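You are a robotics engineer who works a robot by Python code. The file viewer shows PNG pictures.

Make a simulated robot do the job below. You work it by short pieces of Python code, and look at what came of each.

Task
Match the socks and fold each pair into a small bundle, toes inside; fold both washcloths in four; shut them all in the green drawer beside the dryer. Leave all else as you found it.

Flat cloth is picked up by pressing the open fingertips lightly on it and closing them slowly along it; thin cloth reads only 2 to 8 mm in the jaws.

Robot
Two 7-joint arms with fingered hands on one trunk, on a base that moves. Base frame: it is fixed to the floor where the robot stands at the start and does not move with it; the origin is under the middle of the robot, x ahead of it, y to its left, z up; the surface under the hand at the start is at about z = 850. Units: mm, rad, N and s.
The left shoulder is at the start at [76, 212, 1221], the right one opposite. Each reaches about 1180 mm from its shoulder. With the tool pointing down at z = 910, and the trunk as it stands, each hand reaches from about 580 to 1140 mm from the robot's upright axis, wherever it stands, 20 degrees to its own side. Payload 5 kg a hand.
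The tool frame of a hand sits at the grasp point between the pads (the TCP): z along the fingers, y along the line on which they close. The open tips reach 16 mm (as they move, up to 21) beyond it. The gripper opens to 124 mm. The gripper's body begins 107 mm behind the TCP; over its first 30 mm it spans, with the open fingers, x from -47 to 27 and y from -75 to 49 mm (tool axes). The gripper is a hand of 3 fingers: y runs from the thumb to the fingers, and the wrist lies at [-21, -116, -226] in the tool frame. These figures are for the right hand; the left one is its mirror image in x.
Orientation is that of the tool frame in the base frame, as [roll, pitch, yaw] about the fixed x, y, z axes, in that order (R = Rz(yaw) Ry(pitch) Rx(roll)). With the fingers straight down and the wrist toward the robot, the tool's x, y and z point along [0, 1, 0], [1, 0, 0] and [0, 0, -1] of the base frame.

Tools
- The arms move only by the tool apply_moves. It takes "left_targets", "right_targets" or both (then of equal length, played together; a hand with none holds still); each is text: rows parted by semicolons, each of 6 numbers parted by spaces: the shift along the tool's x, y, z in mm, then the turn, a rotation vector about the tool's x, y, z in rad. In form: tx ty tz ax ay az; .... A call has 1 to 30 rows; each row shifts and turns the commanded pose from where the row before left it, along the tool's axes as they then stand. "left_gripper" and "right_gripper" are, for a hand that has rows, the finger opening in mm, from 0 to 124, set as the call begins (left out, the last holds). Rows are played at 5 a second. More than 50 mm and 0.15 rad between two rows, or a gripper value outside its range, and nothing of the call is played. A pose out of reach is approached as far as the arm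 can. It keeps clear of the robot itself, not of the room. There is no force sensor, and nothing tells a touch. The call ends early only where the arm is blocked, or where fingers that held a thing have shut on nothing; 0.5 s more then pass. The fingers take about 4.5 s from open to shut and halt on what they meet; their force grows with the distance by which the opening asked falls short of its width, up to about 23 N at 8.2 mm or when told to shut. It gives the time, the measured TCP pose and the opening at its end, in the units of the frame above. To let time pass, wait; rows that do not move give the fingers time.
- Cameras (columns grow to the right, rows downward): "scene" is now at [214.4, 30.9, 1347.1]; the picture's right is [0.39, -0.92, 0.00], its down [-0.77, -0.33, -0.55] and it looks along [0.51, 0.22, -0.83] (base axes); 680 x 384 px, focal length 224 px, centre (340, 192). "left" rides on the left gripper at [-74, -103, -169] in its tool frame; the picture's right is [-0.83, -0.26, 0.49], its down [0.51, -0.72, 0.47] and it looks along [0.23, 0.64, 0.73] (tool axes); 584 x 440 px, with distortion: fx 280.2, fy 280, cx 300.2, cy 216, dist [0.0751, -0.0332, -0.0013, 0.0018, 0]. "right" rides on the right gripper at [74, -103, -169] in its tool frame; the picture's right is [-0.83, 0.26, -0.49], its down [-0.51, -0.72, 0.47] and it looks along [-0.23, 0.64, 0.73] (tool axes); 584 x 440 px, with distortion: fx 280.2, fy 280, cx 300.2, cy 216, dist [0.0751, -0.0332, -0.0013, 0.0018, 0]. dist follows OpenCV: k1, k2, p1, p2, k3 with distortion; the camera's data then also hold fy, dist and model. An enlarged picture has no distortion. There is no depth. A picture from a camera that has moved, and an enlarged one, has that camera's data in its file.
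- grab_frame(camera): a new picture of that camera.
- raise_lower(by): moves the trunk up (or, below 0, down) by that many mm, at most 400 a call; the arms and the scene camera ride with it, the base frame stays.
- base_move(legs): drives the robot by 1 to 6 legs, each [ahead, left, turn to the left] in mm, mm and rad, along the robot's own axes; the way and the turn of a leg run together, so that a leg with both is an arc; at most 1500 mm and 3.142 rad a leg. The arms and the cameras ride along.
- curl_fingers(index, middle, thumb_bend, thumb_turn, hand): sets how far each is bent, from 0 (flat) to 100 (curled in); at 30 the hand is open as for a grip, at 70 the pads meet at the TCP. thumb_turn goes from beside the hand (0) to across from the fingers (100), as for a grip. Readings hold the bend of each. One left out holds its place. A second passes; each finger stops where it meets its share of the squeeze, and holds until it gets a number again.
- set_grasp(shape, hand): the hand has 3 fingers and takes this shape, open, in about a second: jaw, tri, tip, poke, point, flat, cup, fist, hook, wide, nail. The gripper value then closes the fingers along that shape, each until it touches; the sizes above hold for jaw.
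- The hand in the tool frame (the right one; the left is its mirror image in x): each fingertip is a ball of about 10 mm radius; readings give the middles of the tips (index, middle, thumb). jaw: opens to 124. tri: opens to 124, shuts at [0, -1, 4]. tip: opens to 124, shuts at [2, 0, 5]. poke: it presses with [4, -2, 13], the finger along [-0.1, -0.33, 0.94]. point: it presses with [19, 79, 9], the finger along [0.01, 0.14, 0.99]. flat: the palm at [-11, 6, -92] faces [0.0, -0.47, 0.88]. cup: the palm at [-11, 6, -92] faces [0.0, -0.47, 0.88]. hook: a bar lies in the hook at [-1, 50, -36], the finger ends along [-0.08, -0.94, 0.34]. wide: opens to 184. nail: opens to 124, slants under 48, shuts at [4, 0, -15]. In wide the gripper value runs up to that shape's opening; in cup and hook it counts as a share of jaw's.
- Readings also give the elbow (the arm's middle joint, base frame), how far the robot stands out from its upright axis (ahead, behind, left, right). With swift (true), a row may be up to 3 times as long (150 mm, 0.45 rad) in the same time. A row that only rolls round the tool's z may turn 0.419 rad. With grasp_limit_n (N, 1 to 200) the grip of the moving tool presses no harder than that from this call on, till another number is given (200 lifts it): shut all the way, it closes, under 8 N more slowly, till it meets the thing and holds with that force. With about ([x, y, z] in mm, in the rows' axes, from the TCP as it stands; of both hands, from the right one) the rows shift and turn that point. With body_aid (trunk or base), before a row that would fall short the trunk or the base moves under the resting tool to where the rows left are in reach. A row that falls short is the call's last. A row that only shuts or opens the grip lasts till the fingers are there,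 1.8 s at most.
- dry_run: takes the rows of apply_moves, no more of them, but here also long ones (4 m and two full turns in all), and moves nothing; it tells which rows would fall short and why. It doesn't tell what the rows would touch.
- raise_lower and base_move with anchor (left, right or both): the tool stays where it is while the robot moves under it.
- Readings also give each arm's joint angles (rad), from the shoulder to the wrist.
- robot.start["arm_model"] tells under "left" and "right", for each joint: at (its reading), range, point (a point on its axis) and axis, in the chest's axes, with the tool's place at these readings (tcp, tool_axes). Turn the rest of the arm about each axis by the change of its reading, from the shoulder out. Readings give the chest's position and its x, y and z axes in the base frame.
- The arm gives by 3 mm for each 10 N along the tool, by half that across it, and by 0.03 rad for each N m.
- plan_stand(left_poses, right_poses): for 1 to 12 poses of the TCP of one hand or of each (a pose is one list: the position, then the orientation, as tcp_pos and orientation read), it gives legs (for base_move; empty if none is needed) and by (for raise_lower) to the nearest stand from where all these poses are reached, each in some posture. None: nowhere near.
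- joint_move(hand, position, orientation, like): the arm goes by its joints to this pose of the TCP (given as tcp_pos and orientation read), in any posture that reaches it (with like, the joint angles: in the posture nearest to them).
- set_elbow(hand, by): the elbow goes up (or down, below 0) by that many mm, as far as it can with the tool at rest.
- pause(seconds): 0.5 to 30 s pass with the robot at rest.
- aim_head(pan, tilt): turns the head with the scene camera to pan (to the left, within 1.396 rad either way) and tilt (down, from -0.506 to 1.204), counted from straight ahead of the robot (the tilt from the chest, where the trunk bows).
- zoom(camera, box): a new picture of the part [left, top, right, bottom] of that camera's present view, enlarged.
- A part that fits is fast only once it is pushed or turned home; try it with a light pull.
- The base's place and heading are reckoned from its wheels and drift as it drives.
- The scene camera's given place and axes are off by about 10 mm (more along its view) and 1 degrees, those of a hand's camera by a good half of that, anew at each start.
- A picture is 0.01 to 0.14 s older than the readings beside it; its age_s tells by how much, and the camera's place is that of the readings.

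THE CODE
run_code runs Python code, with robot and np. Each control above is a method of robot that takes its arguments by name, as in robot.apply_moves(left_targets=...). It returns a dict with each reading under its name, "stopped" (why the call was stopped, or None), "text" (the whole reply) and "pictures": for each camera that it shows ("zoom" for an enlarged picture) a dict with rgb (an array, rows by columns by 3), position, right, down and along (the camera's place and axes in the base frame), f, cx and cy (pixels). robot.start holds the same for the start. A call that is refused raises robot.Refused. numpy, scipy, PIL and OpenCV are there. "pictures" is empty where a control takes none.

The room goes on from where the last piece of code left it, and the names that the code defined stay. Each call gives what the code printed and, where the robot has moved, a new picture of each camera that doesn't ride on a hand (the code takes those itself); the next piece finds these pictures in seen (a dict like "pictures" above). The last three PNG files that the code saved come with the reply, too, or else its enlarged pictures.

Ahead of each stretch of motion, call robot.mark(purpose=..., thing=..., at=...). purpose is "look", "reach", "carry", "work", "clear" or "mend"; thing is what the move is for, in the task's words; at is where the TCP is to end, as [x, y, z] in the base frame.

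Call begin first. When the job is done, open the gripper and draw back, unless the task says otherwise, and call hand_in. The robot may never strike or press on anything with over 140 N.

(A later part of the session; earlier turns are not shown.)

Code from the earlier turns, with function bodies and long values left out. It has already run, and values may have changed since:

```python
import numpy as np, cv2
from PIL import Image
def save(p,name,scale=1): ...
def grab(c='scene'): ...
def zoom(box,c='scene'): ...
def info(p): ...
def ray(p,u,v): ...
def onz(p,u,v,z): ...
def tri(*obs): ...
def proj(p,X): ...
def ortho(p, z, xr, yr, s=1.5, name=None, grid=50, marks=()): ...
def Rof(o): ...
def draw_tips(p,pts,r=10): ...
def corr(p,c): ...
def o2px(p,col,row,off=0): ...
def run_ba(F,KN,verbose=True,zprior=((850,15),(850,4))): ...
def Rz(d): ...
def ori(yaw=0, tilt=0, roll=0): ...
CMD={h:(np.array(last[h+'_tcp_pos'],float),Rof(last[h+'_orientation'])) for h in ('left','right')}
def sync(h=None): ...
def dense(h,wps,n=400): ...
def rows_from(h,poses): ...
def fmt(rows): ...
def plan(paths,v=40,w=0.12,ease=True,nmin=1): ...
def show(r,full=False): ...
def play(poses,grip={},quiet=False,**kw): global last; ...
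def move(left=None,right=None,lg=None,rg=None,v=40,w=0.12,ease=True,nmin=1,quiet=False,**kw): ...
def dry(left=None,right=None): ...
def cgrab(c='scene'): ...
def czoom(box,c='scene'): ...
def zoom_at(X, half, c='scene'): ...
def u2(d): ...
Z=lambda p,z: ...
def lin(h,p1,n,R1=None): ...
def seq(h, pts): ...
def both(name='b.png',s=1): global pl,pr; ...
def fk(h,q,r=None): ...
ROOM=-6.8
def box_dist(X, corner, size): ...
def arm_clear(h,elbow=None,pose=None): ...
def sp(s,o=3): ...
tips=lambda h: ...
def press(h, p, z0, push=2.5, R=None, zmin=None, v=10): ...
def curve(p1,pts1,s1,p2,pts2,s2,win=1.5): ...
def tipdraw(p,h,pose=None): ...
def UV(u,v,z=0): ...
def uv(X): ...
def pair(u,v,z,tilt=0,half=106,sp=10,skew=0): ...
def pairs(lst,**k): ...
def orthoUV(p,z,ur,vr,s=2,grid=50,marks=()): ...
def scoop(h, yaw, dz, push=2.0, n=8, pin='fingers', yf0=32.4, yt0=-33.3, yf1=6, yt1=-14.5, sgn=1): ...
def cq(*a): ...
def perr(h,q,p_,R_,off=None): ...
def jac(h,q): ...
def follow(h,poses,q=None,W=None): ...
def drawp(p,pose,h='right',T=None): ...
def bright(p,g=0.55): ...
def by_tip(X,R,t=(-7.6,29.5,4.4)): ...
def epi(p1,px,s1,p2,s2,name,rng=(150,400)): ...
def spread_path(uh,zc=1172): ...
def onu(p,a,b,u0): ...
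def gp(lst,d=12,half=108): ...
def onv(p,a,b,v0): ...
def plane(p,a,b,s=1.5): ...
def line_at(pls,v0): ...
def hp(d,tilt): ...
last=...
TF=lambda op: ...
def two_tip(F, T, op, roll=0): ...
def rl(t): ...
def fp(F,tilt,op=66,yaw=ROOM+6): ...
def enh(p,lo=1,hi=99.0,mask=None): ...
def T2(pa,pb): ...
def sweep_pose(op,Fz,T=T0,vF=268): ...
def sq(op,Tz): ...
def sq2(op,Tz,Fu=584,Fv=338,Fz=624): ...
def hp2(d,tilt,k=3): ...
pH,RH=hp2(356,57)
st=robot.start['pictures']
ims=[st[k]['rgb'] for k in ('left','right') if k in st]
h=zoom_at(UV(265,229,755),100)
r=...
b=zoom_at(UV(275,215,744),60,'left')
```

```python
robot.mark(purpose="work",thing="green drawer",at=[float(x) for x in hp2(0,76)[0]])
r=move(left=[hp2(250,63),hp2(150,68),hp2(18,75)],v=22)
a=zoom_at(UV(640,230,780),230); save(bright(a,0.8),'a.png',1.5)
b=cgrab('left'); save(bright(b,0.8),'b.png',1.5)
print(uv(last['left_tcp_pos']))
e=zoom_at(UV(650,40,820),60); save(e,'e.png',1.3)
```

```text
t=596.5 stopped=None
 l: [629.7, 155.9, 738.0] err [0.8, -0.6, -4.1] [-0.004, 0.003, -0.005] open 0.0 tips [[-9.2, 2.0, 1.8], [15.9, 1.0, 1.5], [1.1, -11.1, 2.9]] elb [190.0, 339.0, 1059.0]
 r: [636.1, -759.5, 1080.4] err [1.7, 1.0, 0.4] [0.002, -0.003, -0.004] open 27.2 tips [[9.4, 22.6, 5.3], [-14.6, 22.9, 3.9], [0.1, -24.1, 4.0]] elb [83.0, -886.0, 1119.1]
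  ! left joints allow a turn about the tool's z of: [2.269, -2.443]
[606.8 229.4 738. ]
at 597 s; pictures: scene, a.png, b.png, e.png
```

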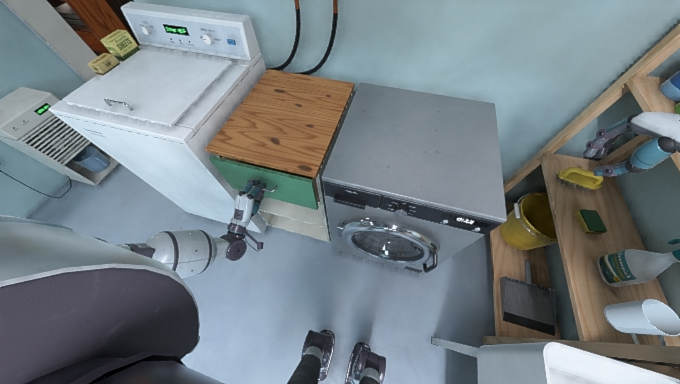

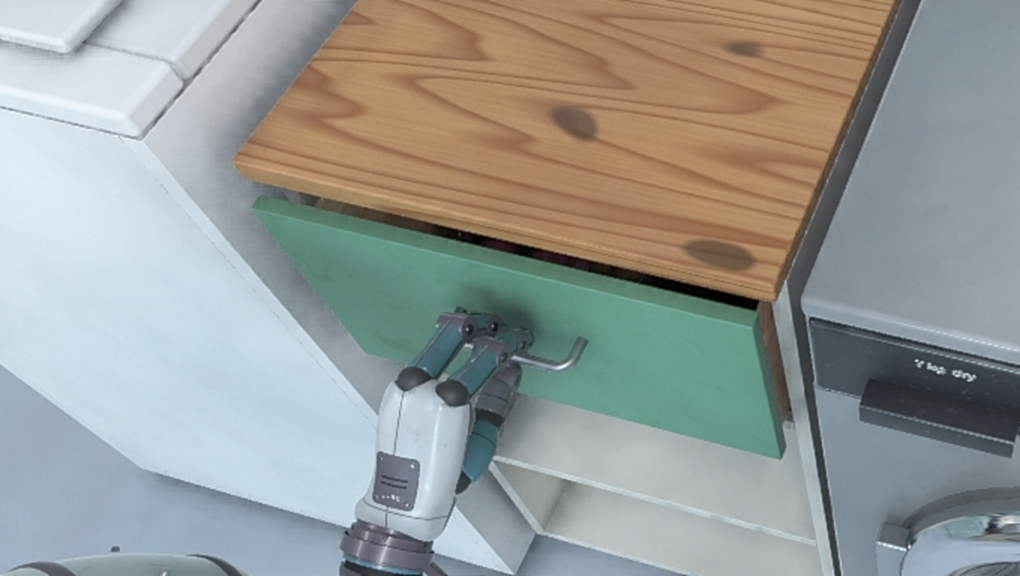

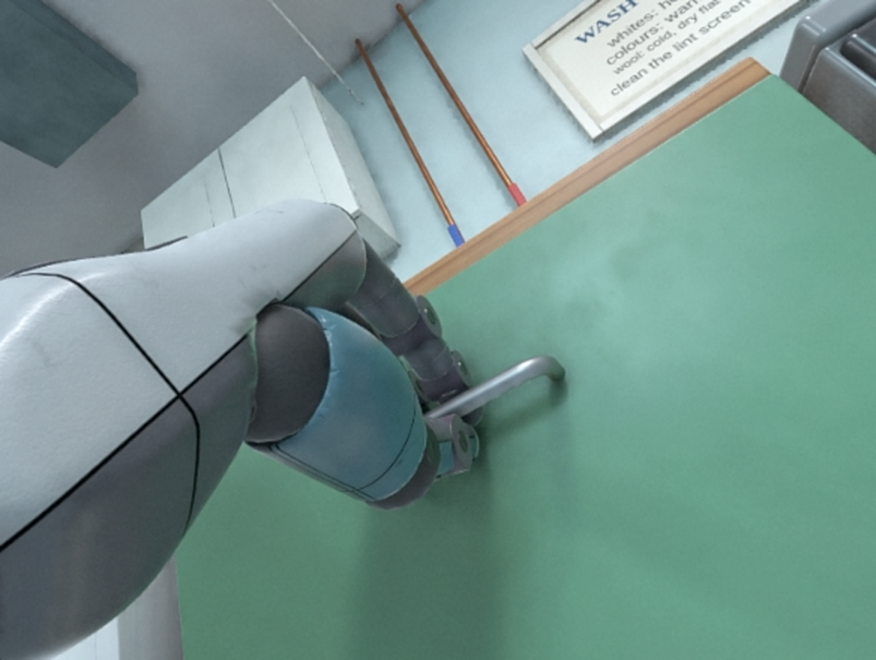

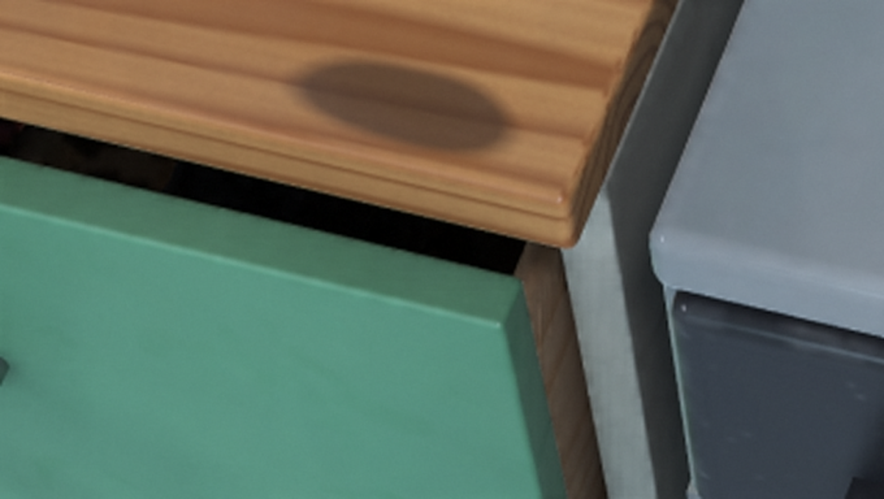

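```python
print('face top corner',uv(onz(e,500/1.3,325/1.3,818)).round(1),'inner',uv(onz(e,520/1.3,279/1.3,818)).round(1))
h=zoom_at(UV(615,215,744),80)
Image.fromarray(orthoUV(h,744,(560,680),(130,330),s=4,grid=10)).save('o.png')
```

```text
face top corner [635.8  20.7 818. ] inner [650.   20.8 818. ]
at 597 s; pictures: o.png
```

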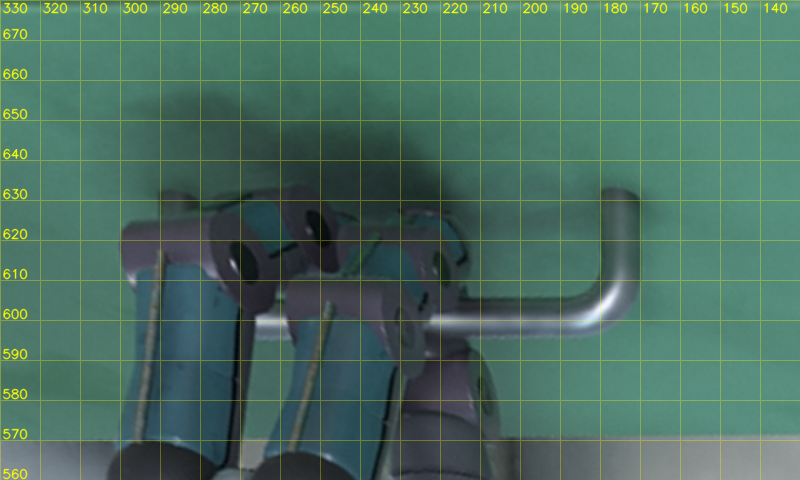

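```python
P,R=CMD['left']
robot.mark(purpose="work",thing="green drawer",at=[float(x) for x in P+UV(24,0,0)])
r=move(left=[(P+UV(24,0,0),R)],v=7)
print(uv(last['left_tcp_pos']),uv(CMD['left'][0]))
h=zoom_at(UV(630,215,744),80)
Image.fromarray(orthoUV(h,744,(570,690),(130,330),s=4,grid=10)).save('o.png')
e=zoom_at(UV(650,40,820),60); save(e,'e.png',1.3)
```

```text
t=598.0 stopped=None
 l: [653.1, 153.2, 738.1] err [0.4, -0.5, -4.0] [-0.004, 0.003, -0.005] open 0.0 tips [[-9.2, 2.0, 1.8], [15.9, 1.0, 1.5], [1.1, -11.1, 2.9]] elb [199.1, 332.1, 1052.0]
 r: [635.7, -759.4, 1080.5] err [1.3, 1.1, 0.5] [-0.0, -0.003, -0.004] open 27.2 tips [[9.4, 22.6, 5.3], [-14.6, 22.9, 3.9], [0.1, -24.1, 4.0]] elb [83.0, -886.0, 1119.1]
  ! left joints allow a turn about the tool's z of: [5.236, -2.269]
[630.4 229.5 738.1] [629.9 229.9 742.1]
at 598 s; pictures: scene, o.png, e.png
```

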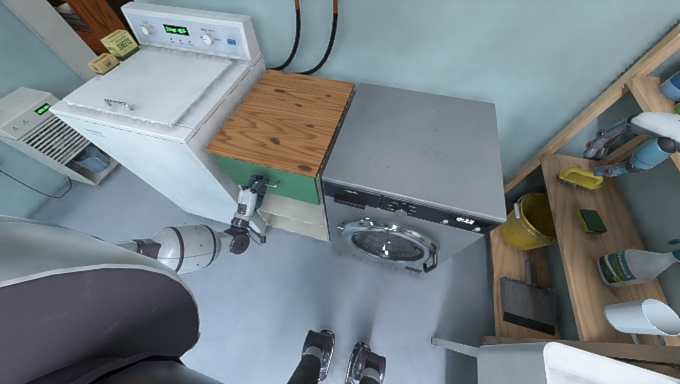

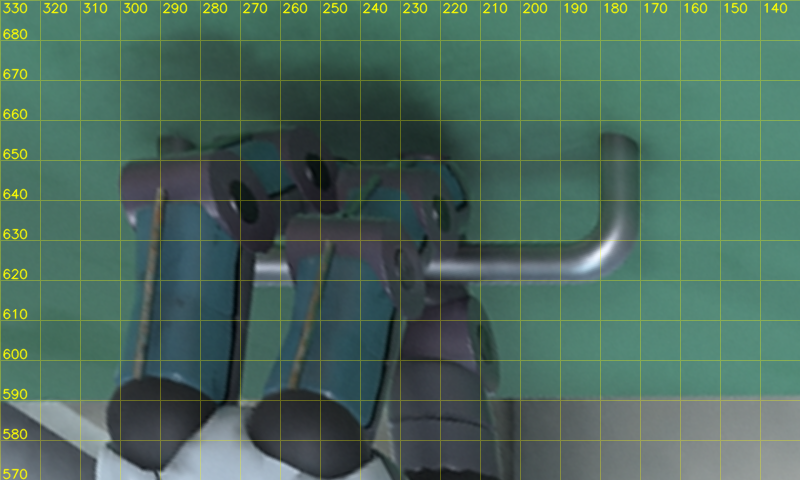

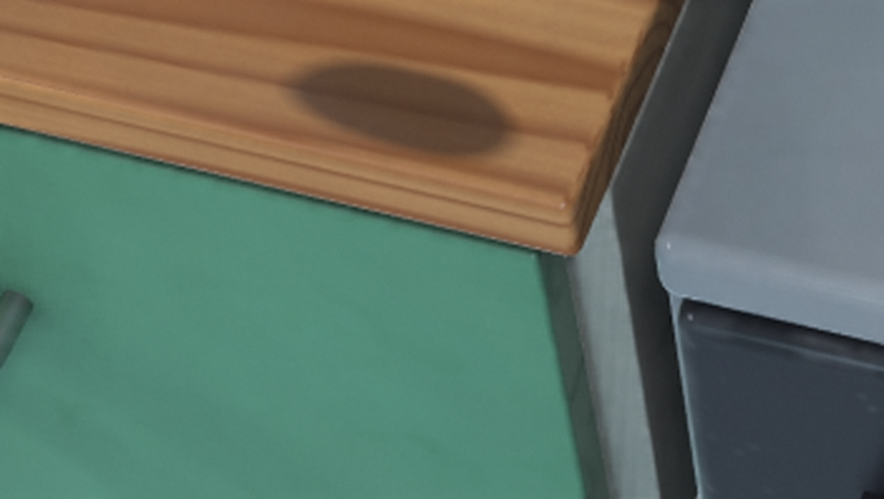

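```python
e=zoom_at(UV(660,20,700),70); save(bright(e,0.75),'e.png',1.5)
e2=zoom_at(UV(660,20,620),45); save(bright(e2,0.75),'e2.png',1.5)
```

```text
at 598 s; pictures: e.png, e2.png
```

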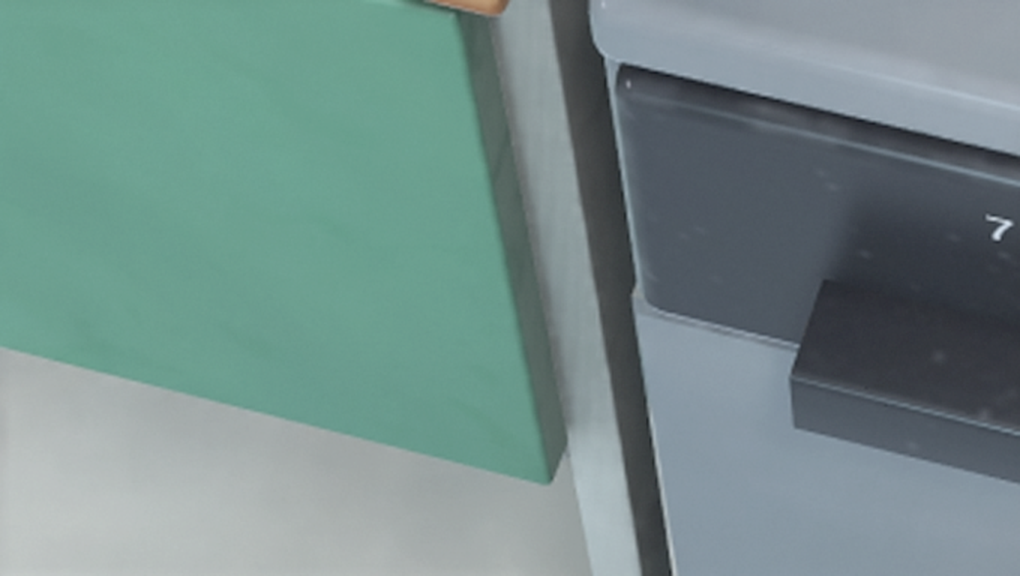

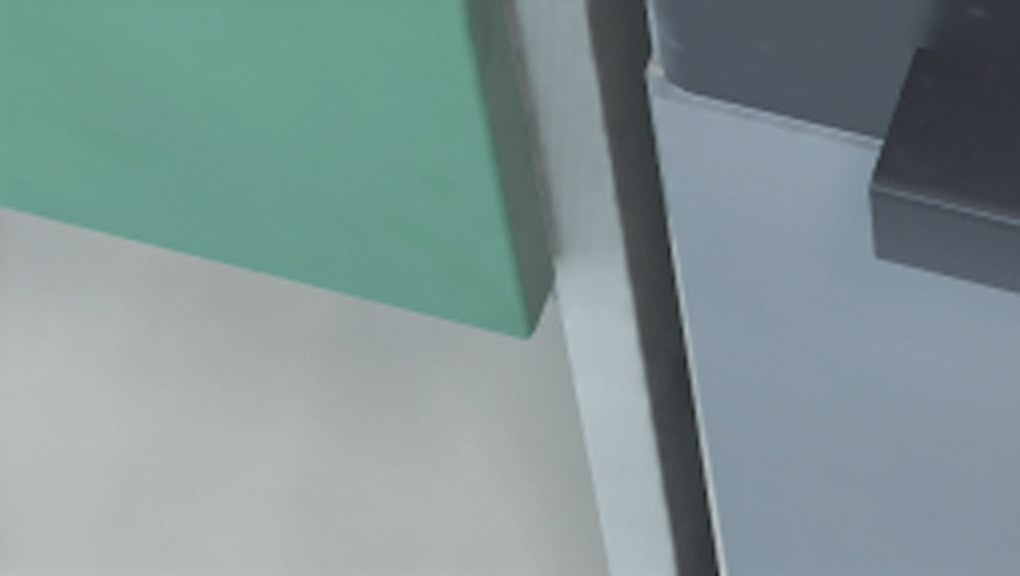

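```python
P,R=CMD['left']
robot.mark(purpose="work",thing="green drawer",at=[float(x) for x in P+UV(4,0,0)])
r=move(left=[(P+UV(4,0,0),R)],v=3)
print(uv(last['left_tcp_pos']),uv(CMD['left'][0]))
h=zoom_at(UV(630,215,744),80)
Image.fromarray(orthoUV(h,744,(570,690),(130,330),s=4,grid=10)).save('o.png')
e2=zoom_at(UV(660,20,620),45); save(bright(e2,0.75),'e2.png',1.5)
```

```text
t=598.9 stopped=None
 l: [655.6, 152.9, 738.0] err [-1.1, -0.3, -4.1] [-0.002, 0.003, -0.004] open 0.0 tips [[-8.8, 0.9, 2.3], [15.9, 1.0, 1.5], [1.1, -11.1, 2.9]] elb [200.0, 331.0, 1050.9]
 r: [635.8, -759.7, 1080.6] err [1.4, 0.8, 0.6] [-0.0, -0.003, -0.004] open 27.2 tips [[9.4, 22.6, 5.3], [-14.6, 22.9, 3.9], [0.1, -24.1, 4.0]] elb [83.0, -886.0, 1119.1]
  ! left joints allow a turn about the tool's z of: [5.411, -2.269]
[632.9 229.5 738. ] [633.9 229.9 742.1]
at 599 s; pictures: scene, o.png, e2.png
```

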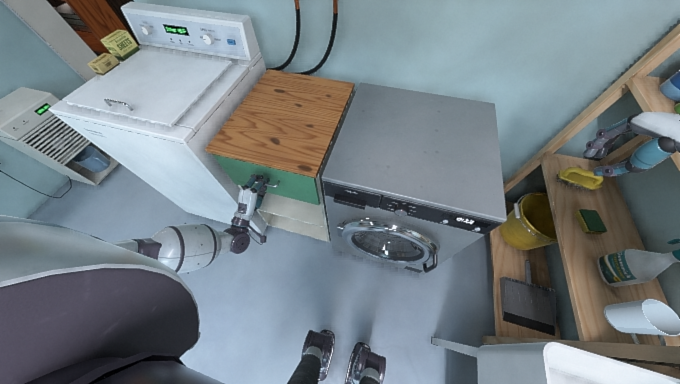

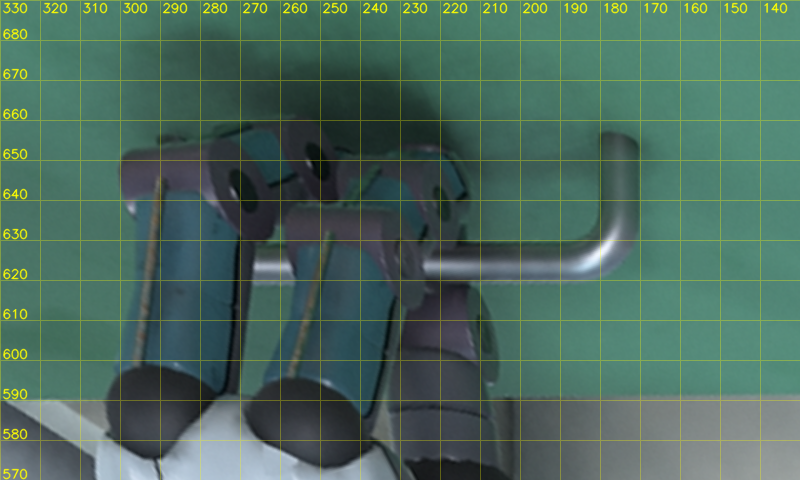

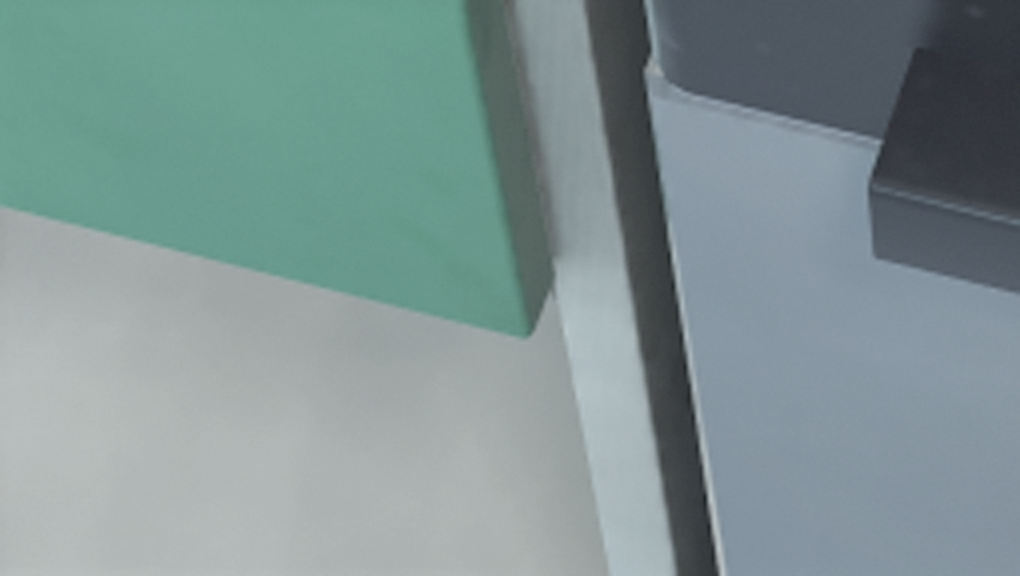

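```python
P,R=CMD['left']
END=UV(500,250,790)
robot.mark(purpose="clear",thing="green drawer's handle",at=[float(x) for x in END])
ps_=[(P+UV(-du,0,-dz),R) for du,dz in ((1.5,0.5),(2.5,1),(3.5,1),(4.5,1),(6,1),(7.5,1),(9,0.5),(10.5,0),(12,0))]
r=play({'left':ps_},{'left':42},grasp_limit_n=200)
if last['left_opening']>30:
    P,R=CMD['left']
    r=move(left=[(P-45*R[:,2],R),(END,ori(ROOM,62))],v=30)
h=zoom_at(UV(630,215,744),80)
Image.fromarray(orthoUV(h,744,(570,690),(130,330),s=4,grid=10)).save('o.png')
e2=zoom_at(UV(660,20,620),45); save(bright(e2,0.75),'e2.png',1.2)
b=cgrab('left'); save(bright(b,0.8),'b.png',1.5)
```

```text
t=601.1 stopped=None
 l: [644.7, 153.1, 742.9] err [-0.0, -1.5, 0.8] [-0.006, 0.003, -0.004] open 43.2 tips [[-9.0, 34.6, 6.0], [16.5, 30.5, 4.7], [-0.5, -32.0, 3.8]] elb [193.8, 336.0, 1056.0]
 r: [635.0, -760.3, 1079.9] err [0.6, 0.2, -0.1] [-0.0, -0.001, -0.004] open 27.2 tips [[9.4, 22.6, 5.3], [-14.6, 22.9, 3.9], [0.1, -24.1, 4.0]] elb [83.0, -886.0, 1119.1]
  ! left joints allow a turn about the tool's z of: [5.236, -2.269]
t=602.7 stopped=None
 l: [525.9, 187.0, 789.3] err [-0.2, -2.0, -0.7] [0.004, 0.002, -0.0] open 40.5 tips [[-9.0, 30.6, 6.1], [16.5, 30.5, 4.7], [-0.5, -32.0, 3.8]] elb [163.2, 410.0, 1186.2]
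 r: [635.3, -760.4, 1079.9] err [0.9, 0.1, -0.1] [-0.0, -0.001, -0.004] open 27.2 tips [[9.4, 22.6, 5.3], [-14.6, 22.9, 3.9], [0.1, -24.1, 4.0]] elb [83.0, -886.0, 1119.1]
  ! left joints allow a turn about the tool's z of: [2.269, -2.094]
at 603 s; pictures: scene, o.png, e2.png, b.png
```

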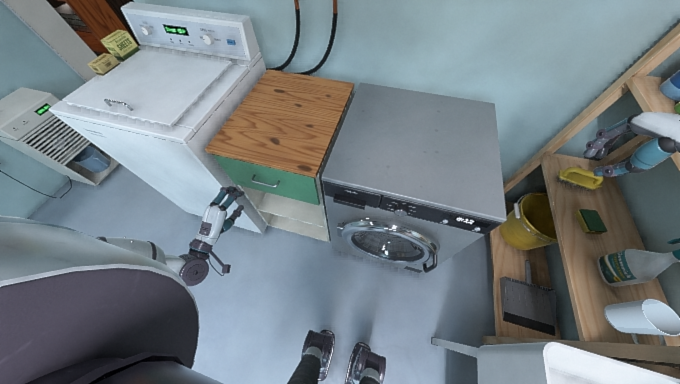

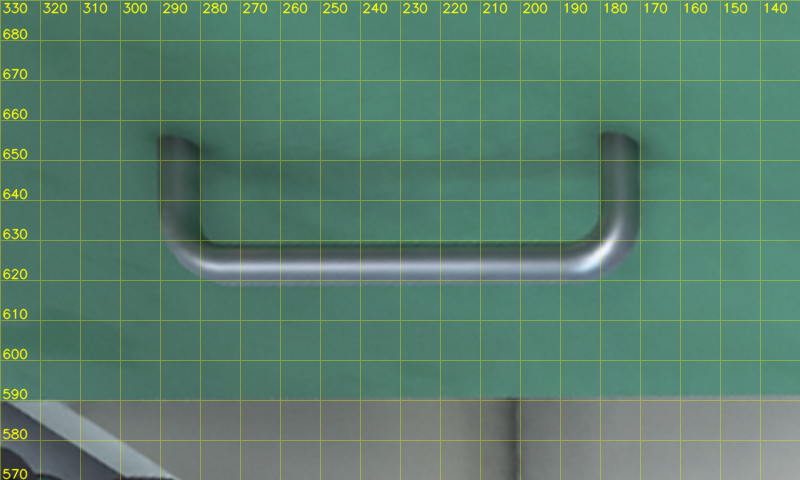

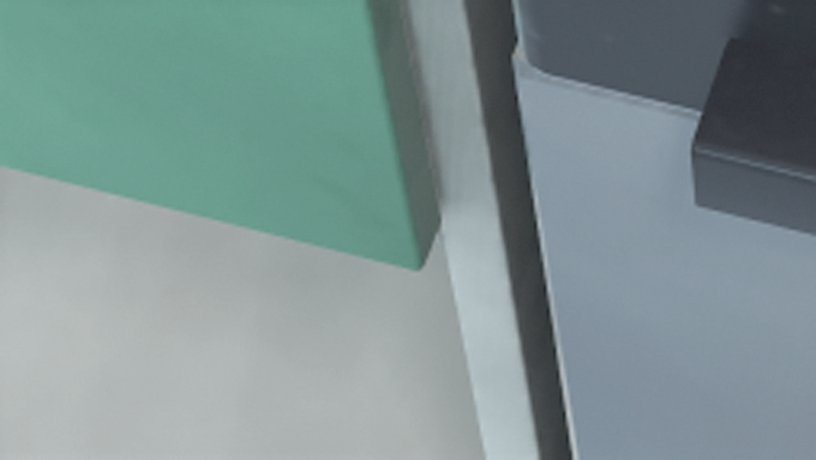

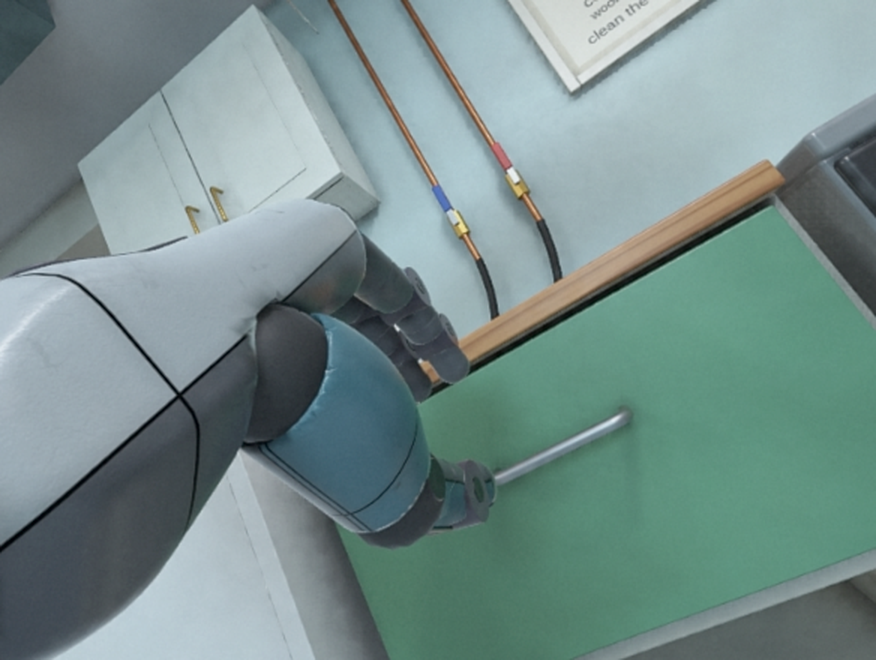

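```python
b=cgrab('right'); save(bright(b,0.8),'b.png',1.5)
s=czoom([480,60,680,384],'scene'); save(s,'s.png',1.5)
print([uv(t).round(0) for t in tips('right')])
```

```text
[array([ 742., -666., 1079.]), array([ 746., -690., 1080.]), array([ 698., -684., 1072.])]
at 603 s; pictures: b.png, s.png
```

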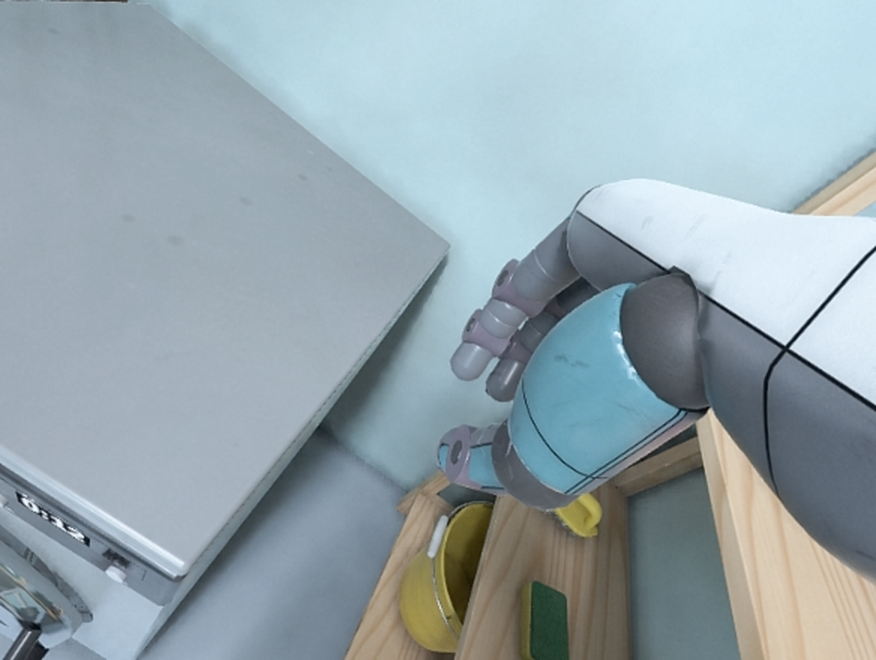

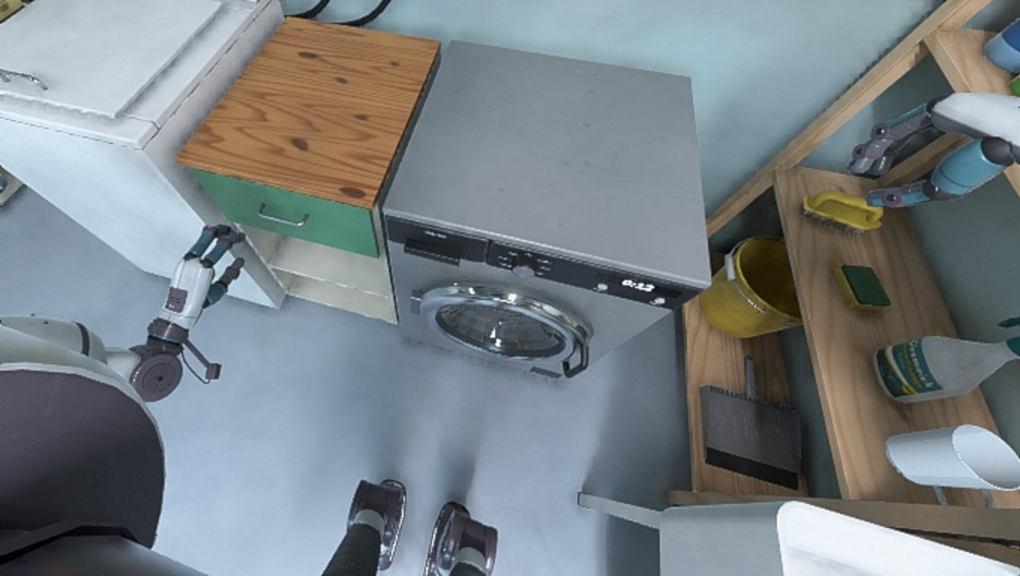

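```python
END=UV(440,262,825)
robot.mark(purpose="clear",thing="green drawer",at=[float(x) for x in END])
r=move(left=[(END,ori(ROOM,56))],right=[CMD['right']],lg=90,rg=90,v=12,nmin=10)
a=zoom_at(UV(650,230,760),240); save(a,'a.png',1.3)
```

```text
t=605.0 stopped=None
 l: [467.1, 207.0, 824.3] err [-0.8, -1.1, -0.7] [0.002, 0.0, -0.006] open 90.0 tips [[-8.5, 55.1, 4.8], [16.0, 55.1, 3.9], [1.1, -56.5, 4.0]] elb [168.0, 429.0, 1260.0]
 r: [635.1, -760.2, 1080.4] err [0.7, 0.3, 0.4] [-0.0, -0.001, -0.004] open 90.2 tips [[8.7, 54.6, 5.1], [-15.9, 55.7, 5.4], [-0.2, -55.9, 3.9]] elb [83.0, -886.0, 1119.1]
  ! left joints allow a turn about the tool's z of: [5.236, -1.92]
  ! right joints allow a turn about the tool's z of: [2.443, -3.491]
at 605 s; pictures: scene, a.png
```

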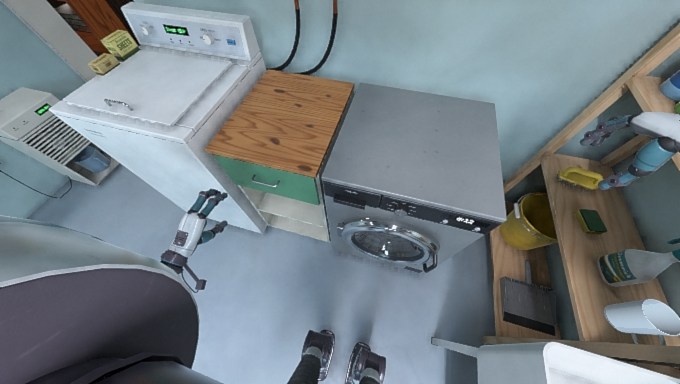

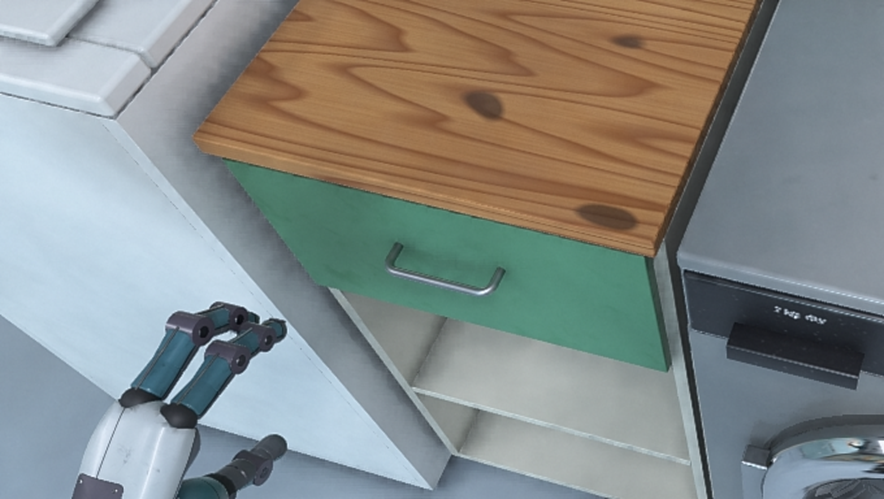

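Request:
hand_in()

```text
Handed in.
```

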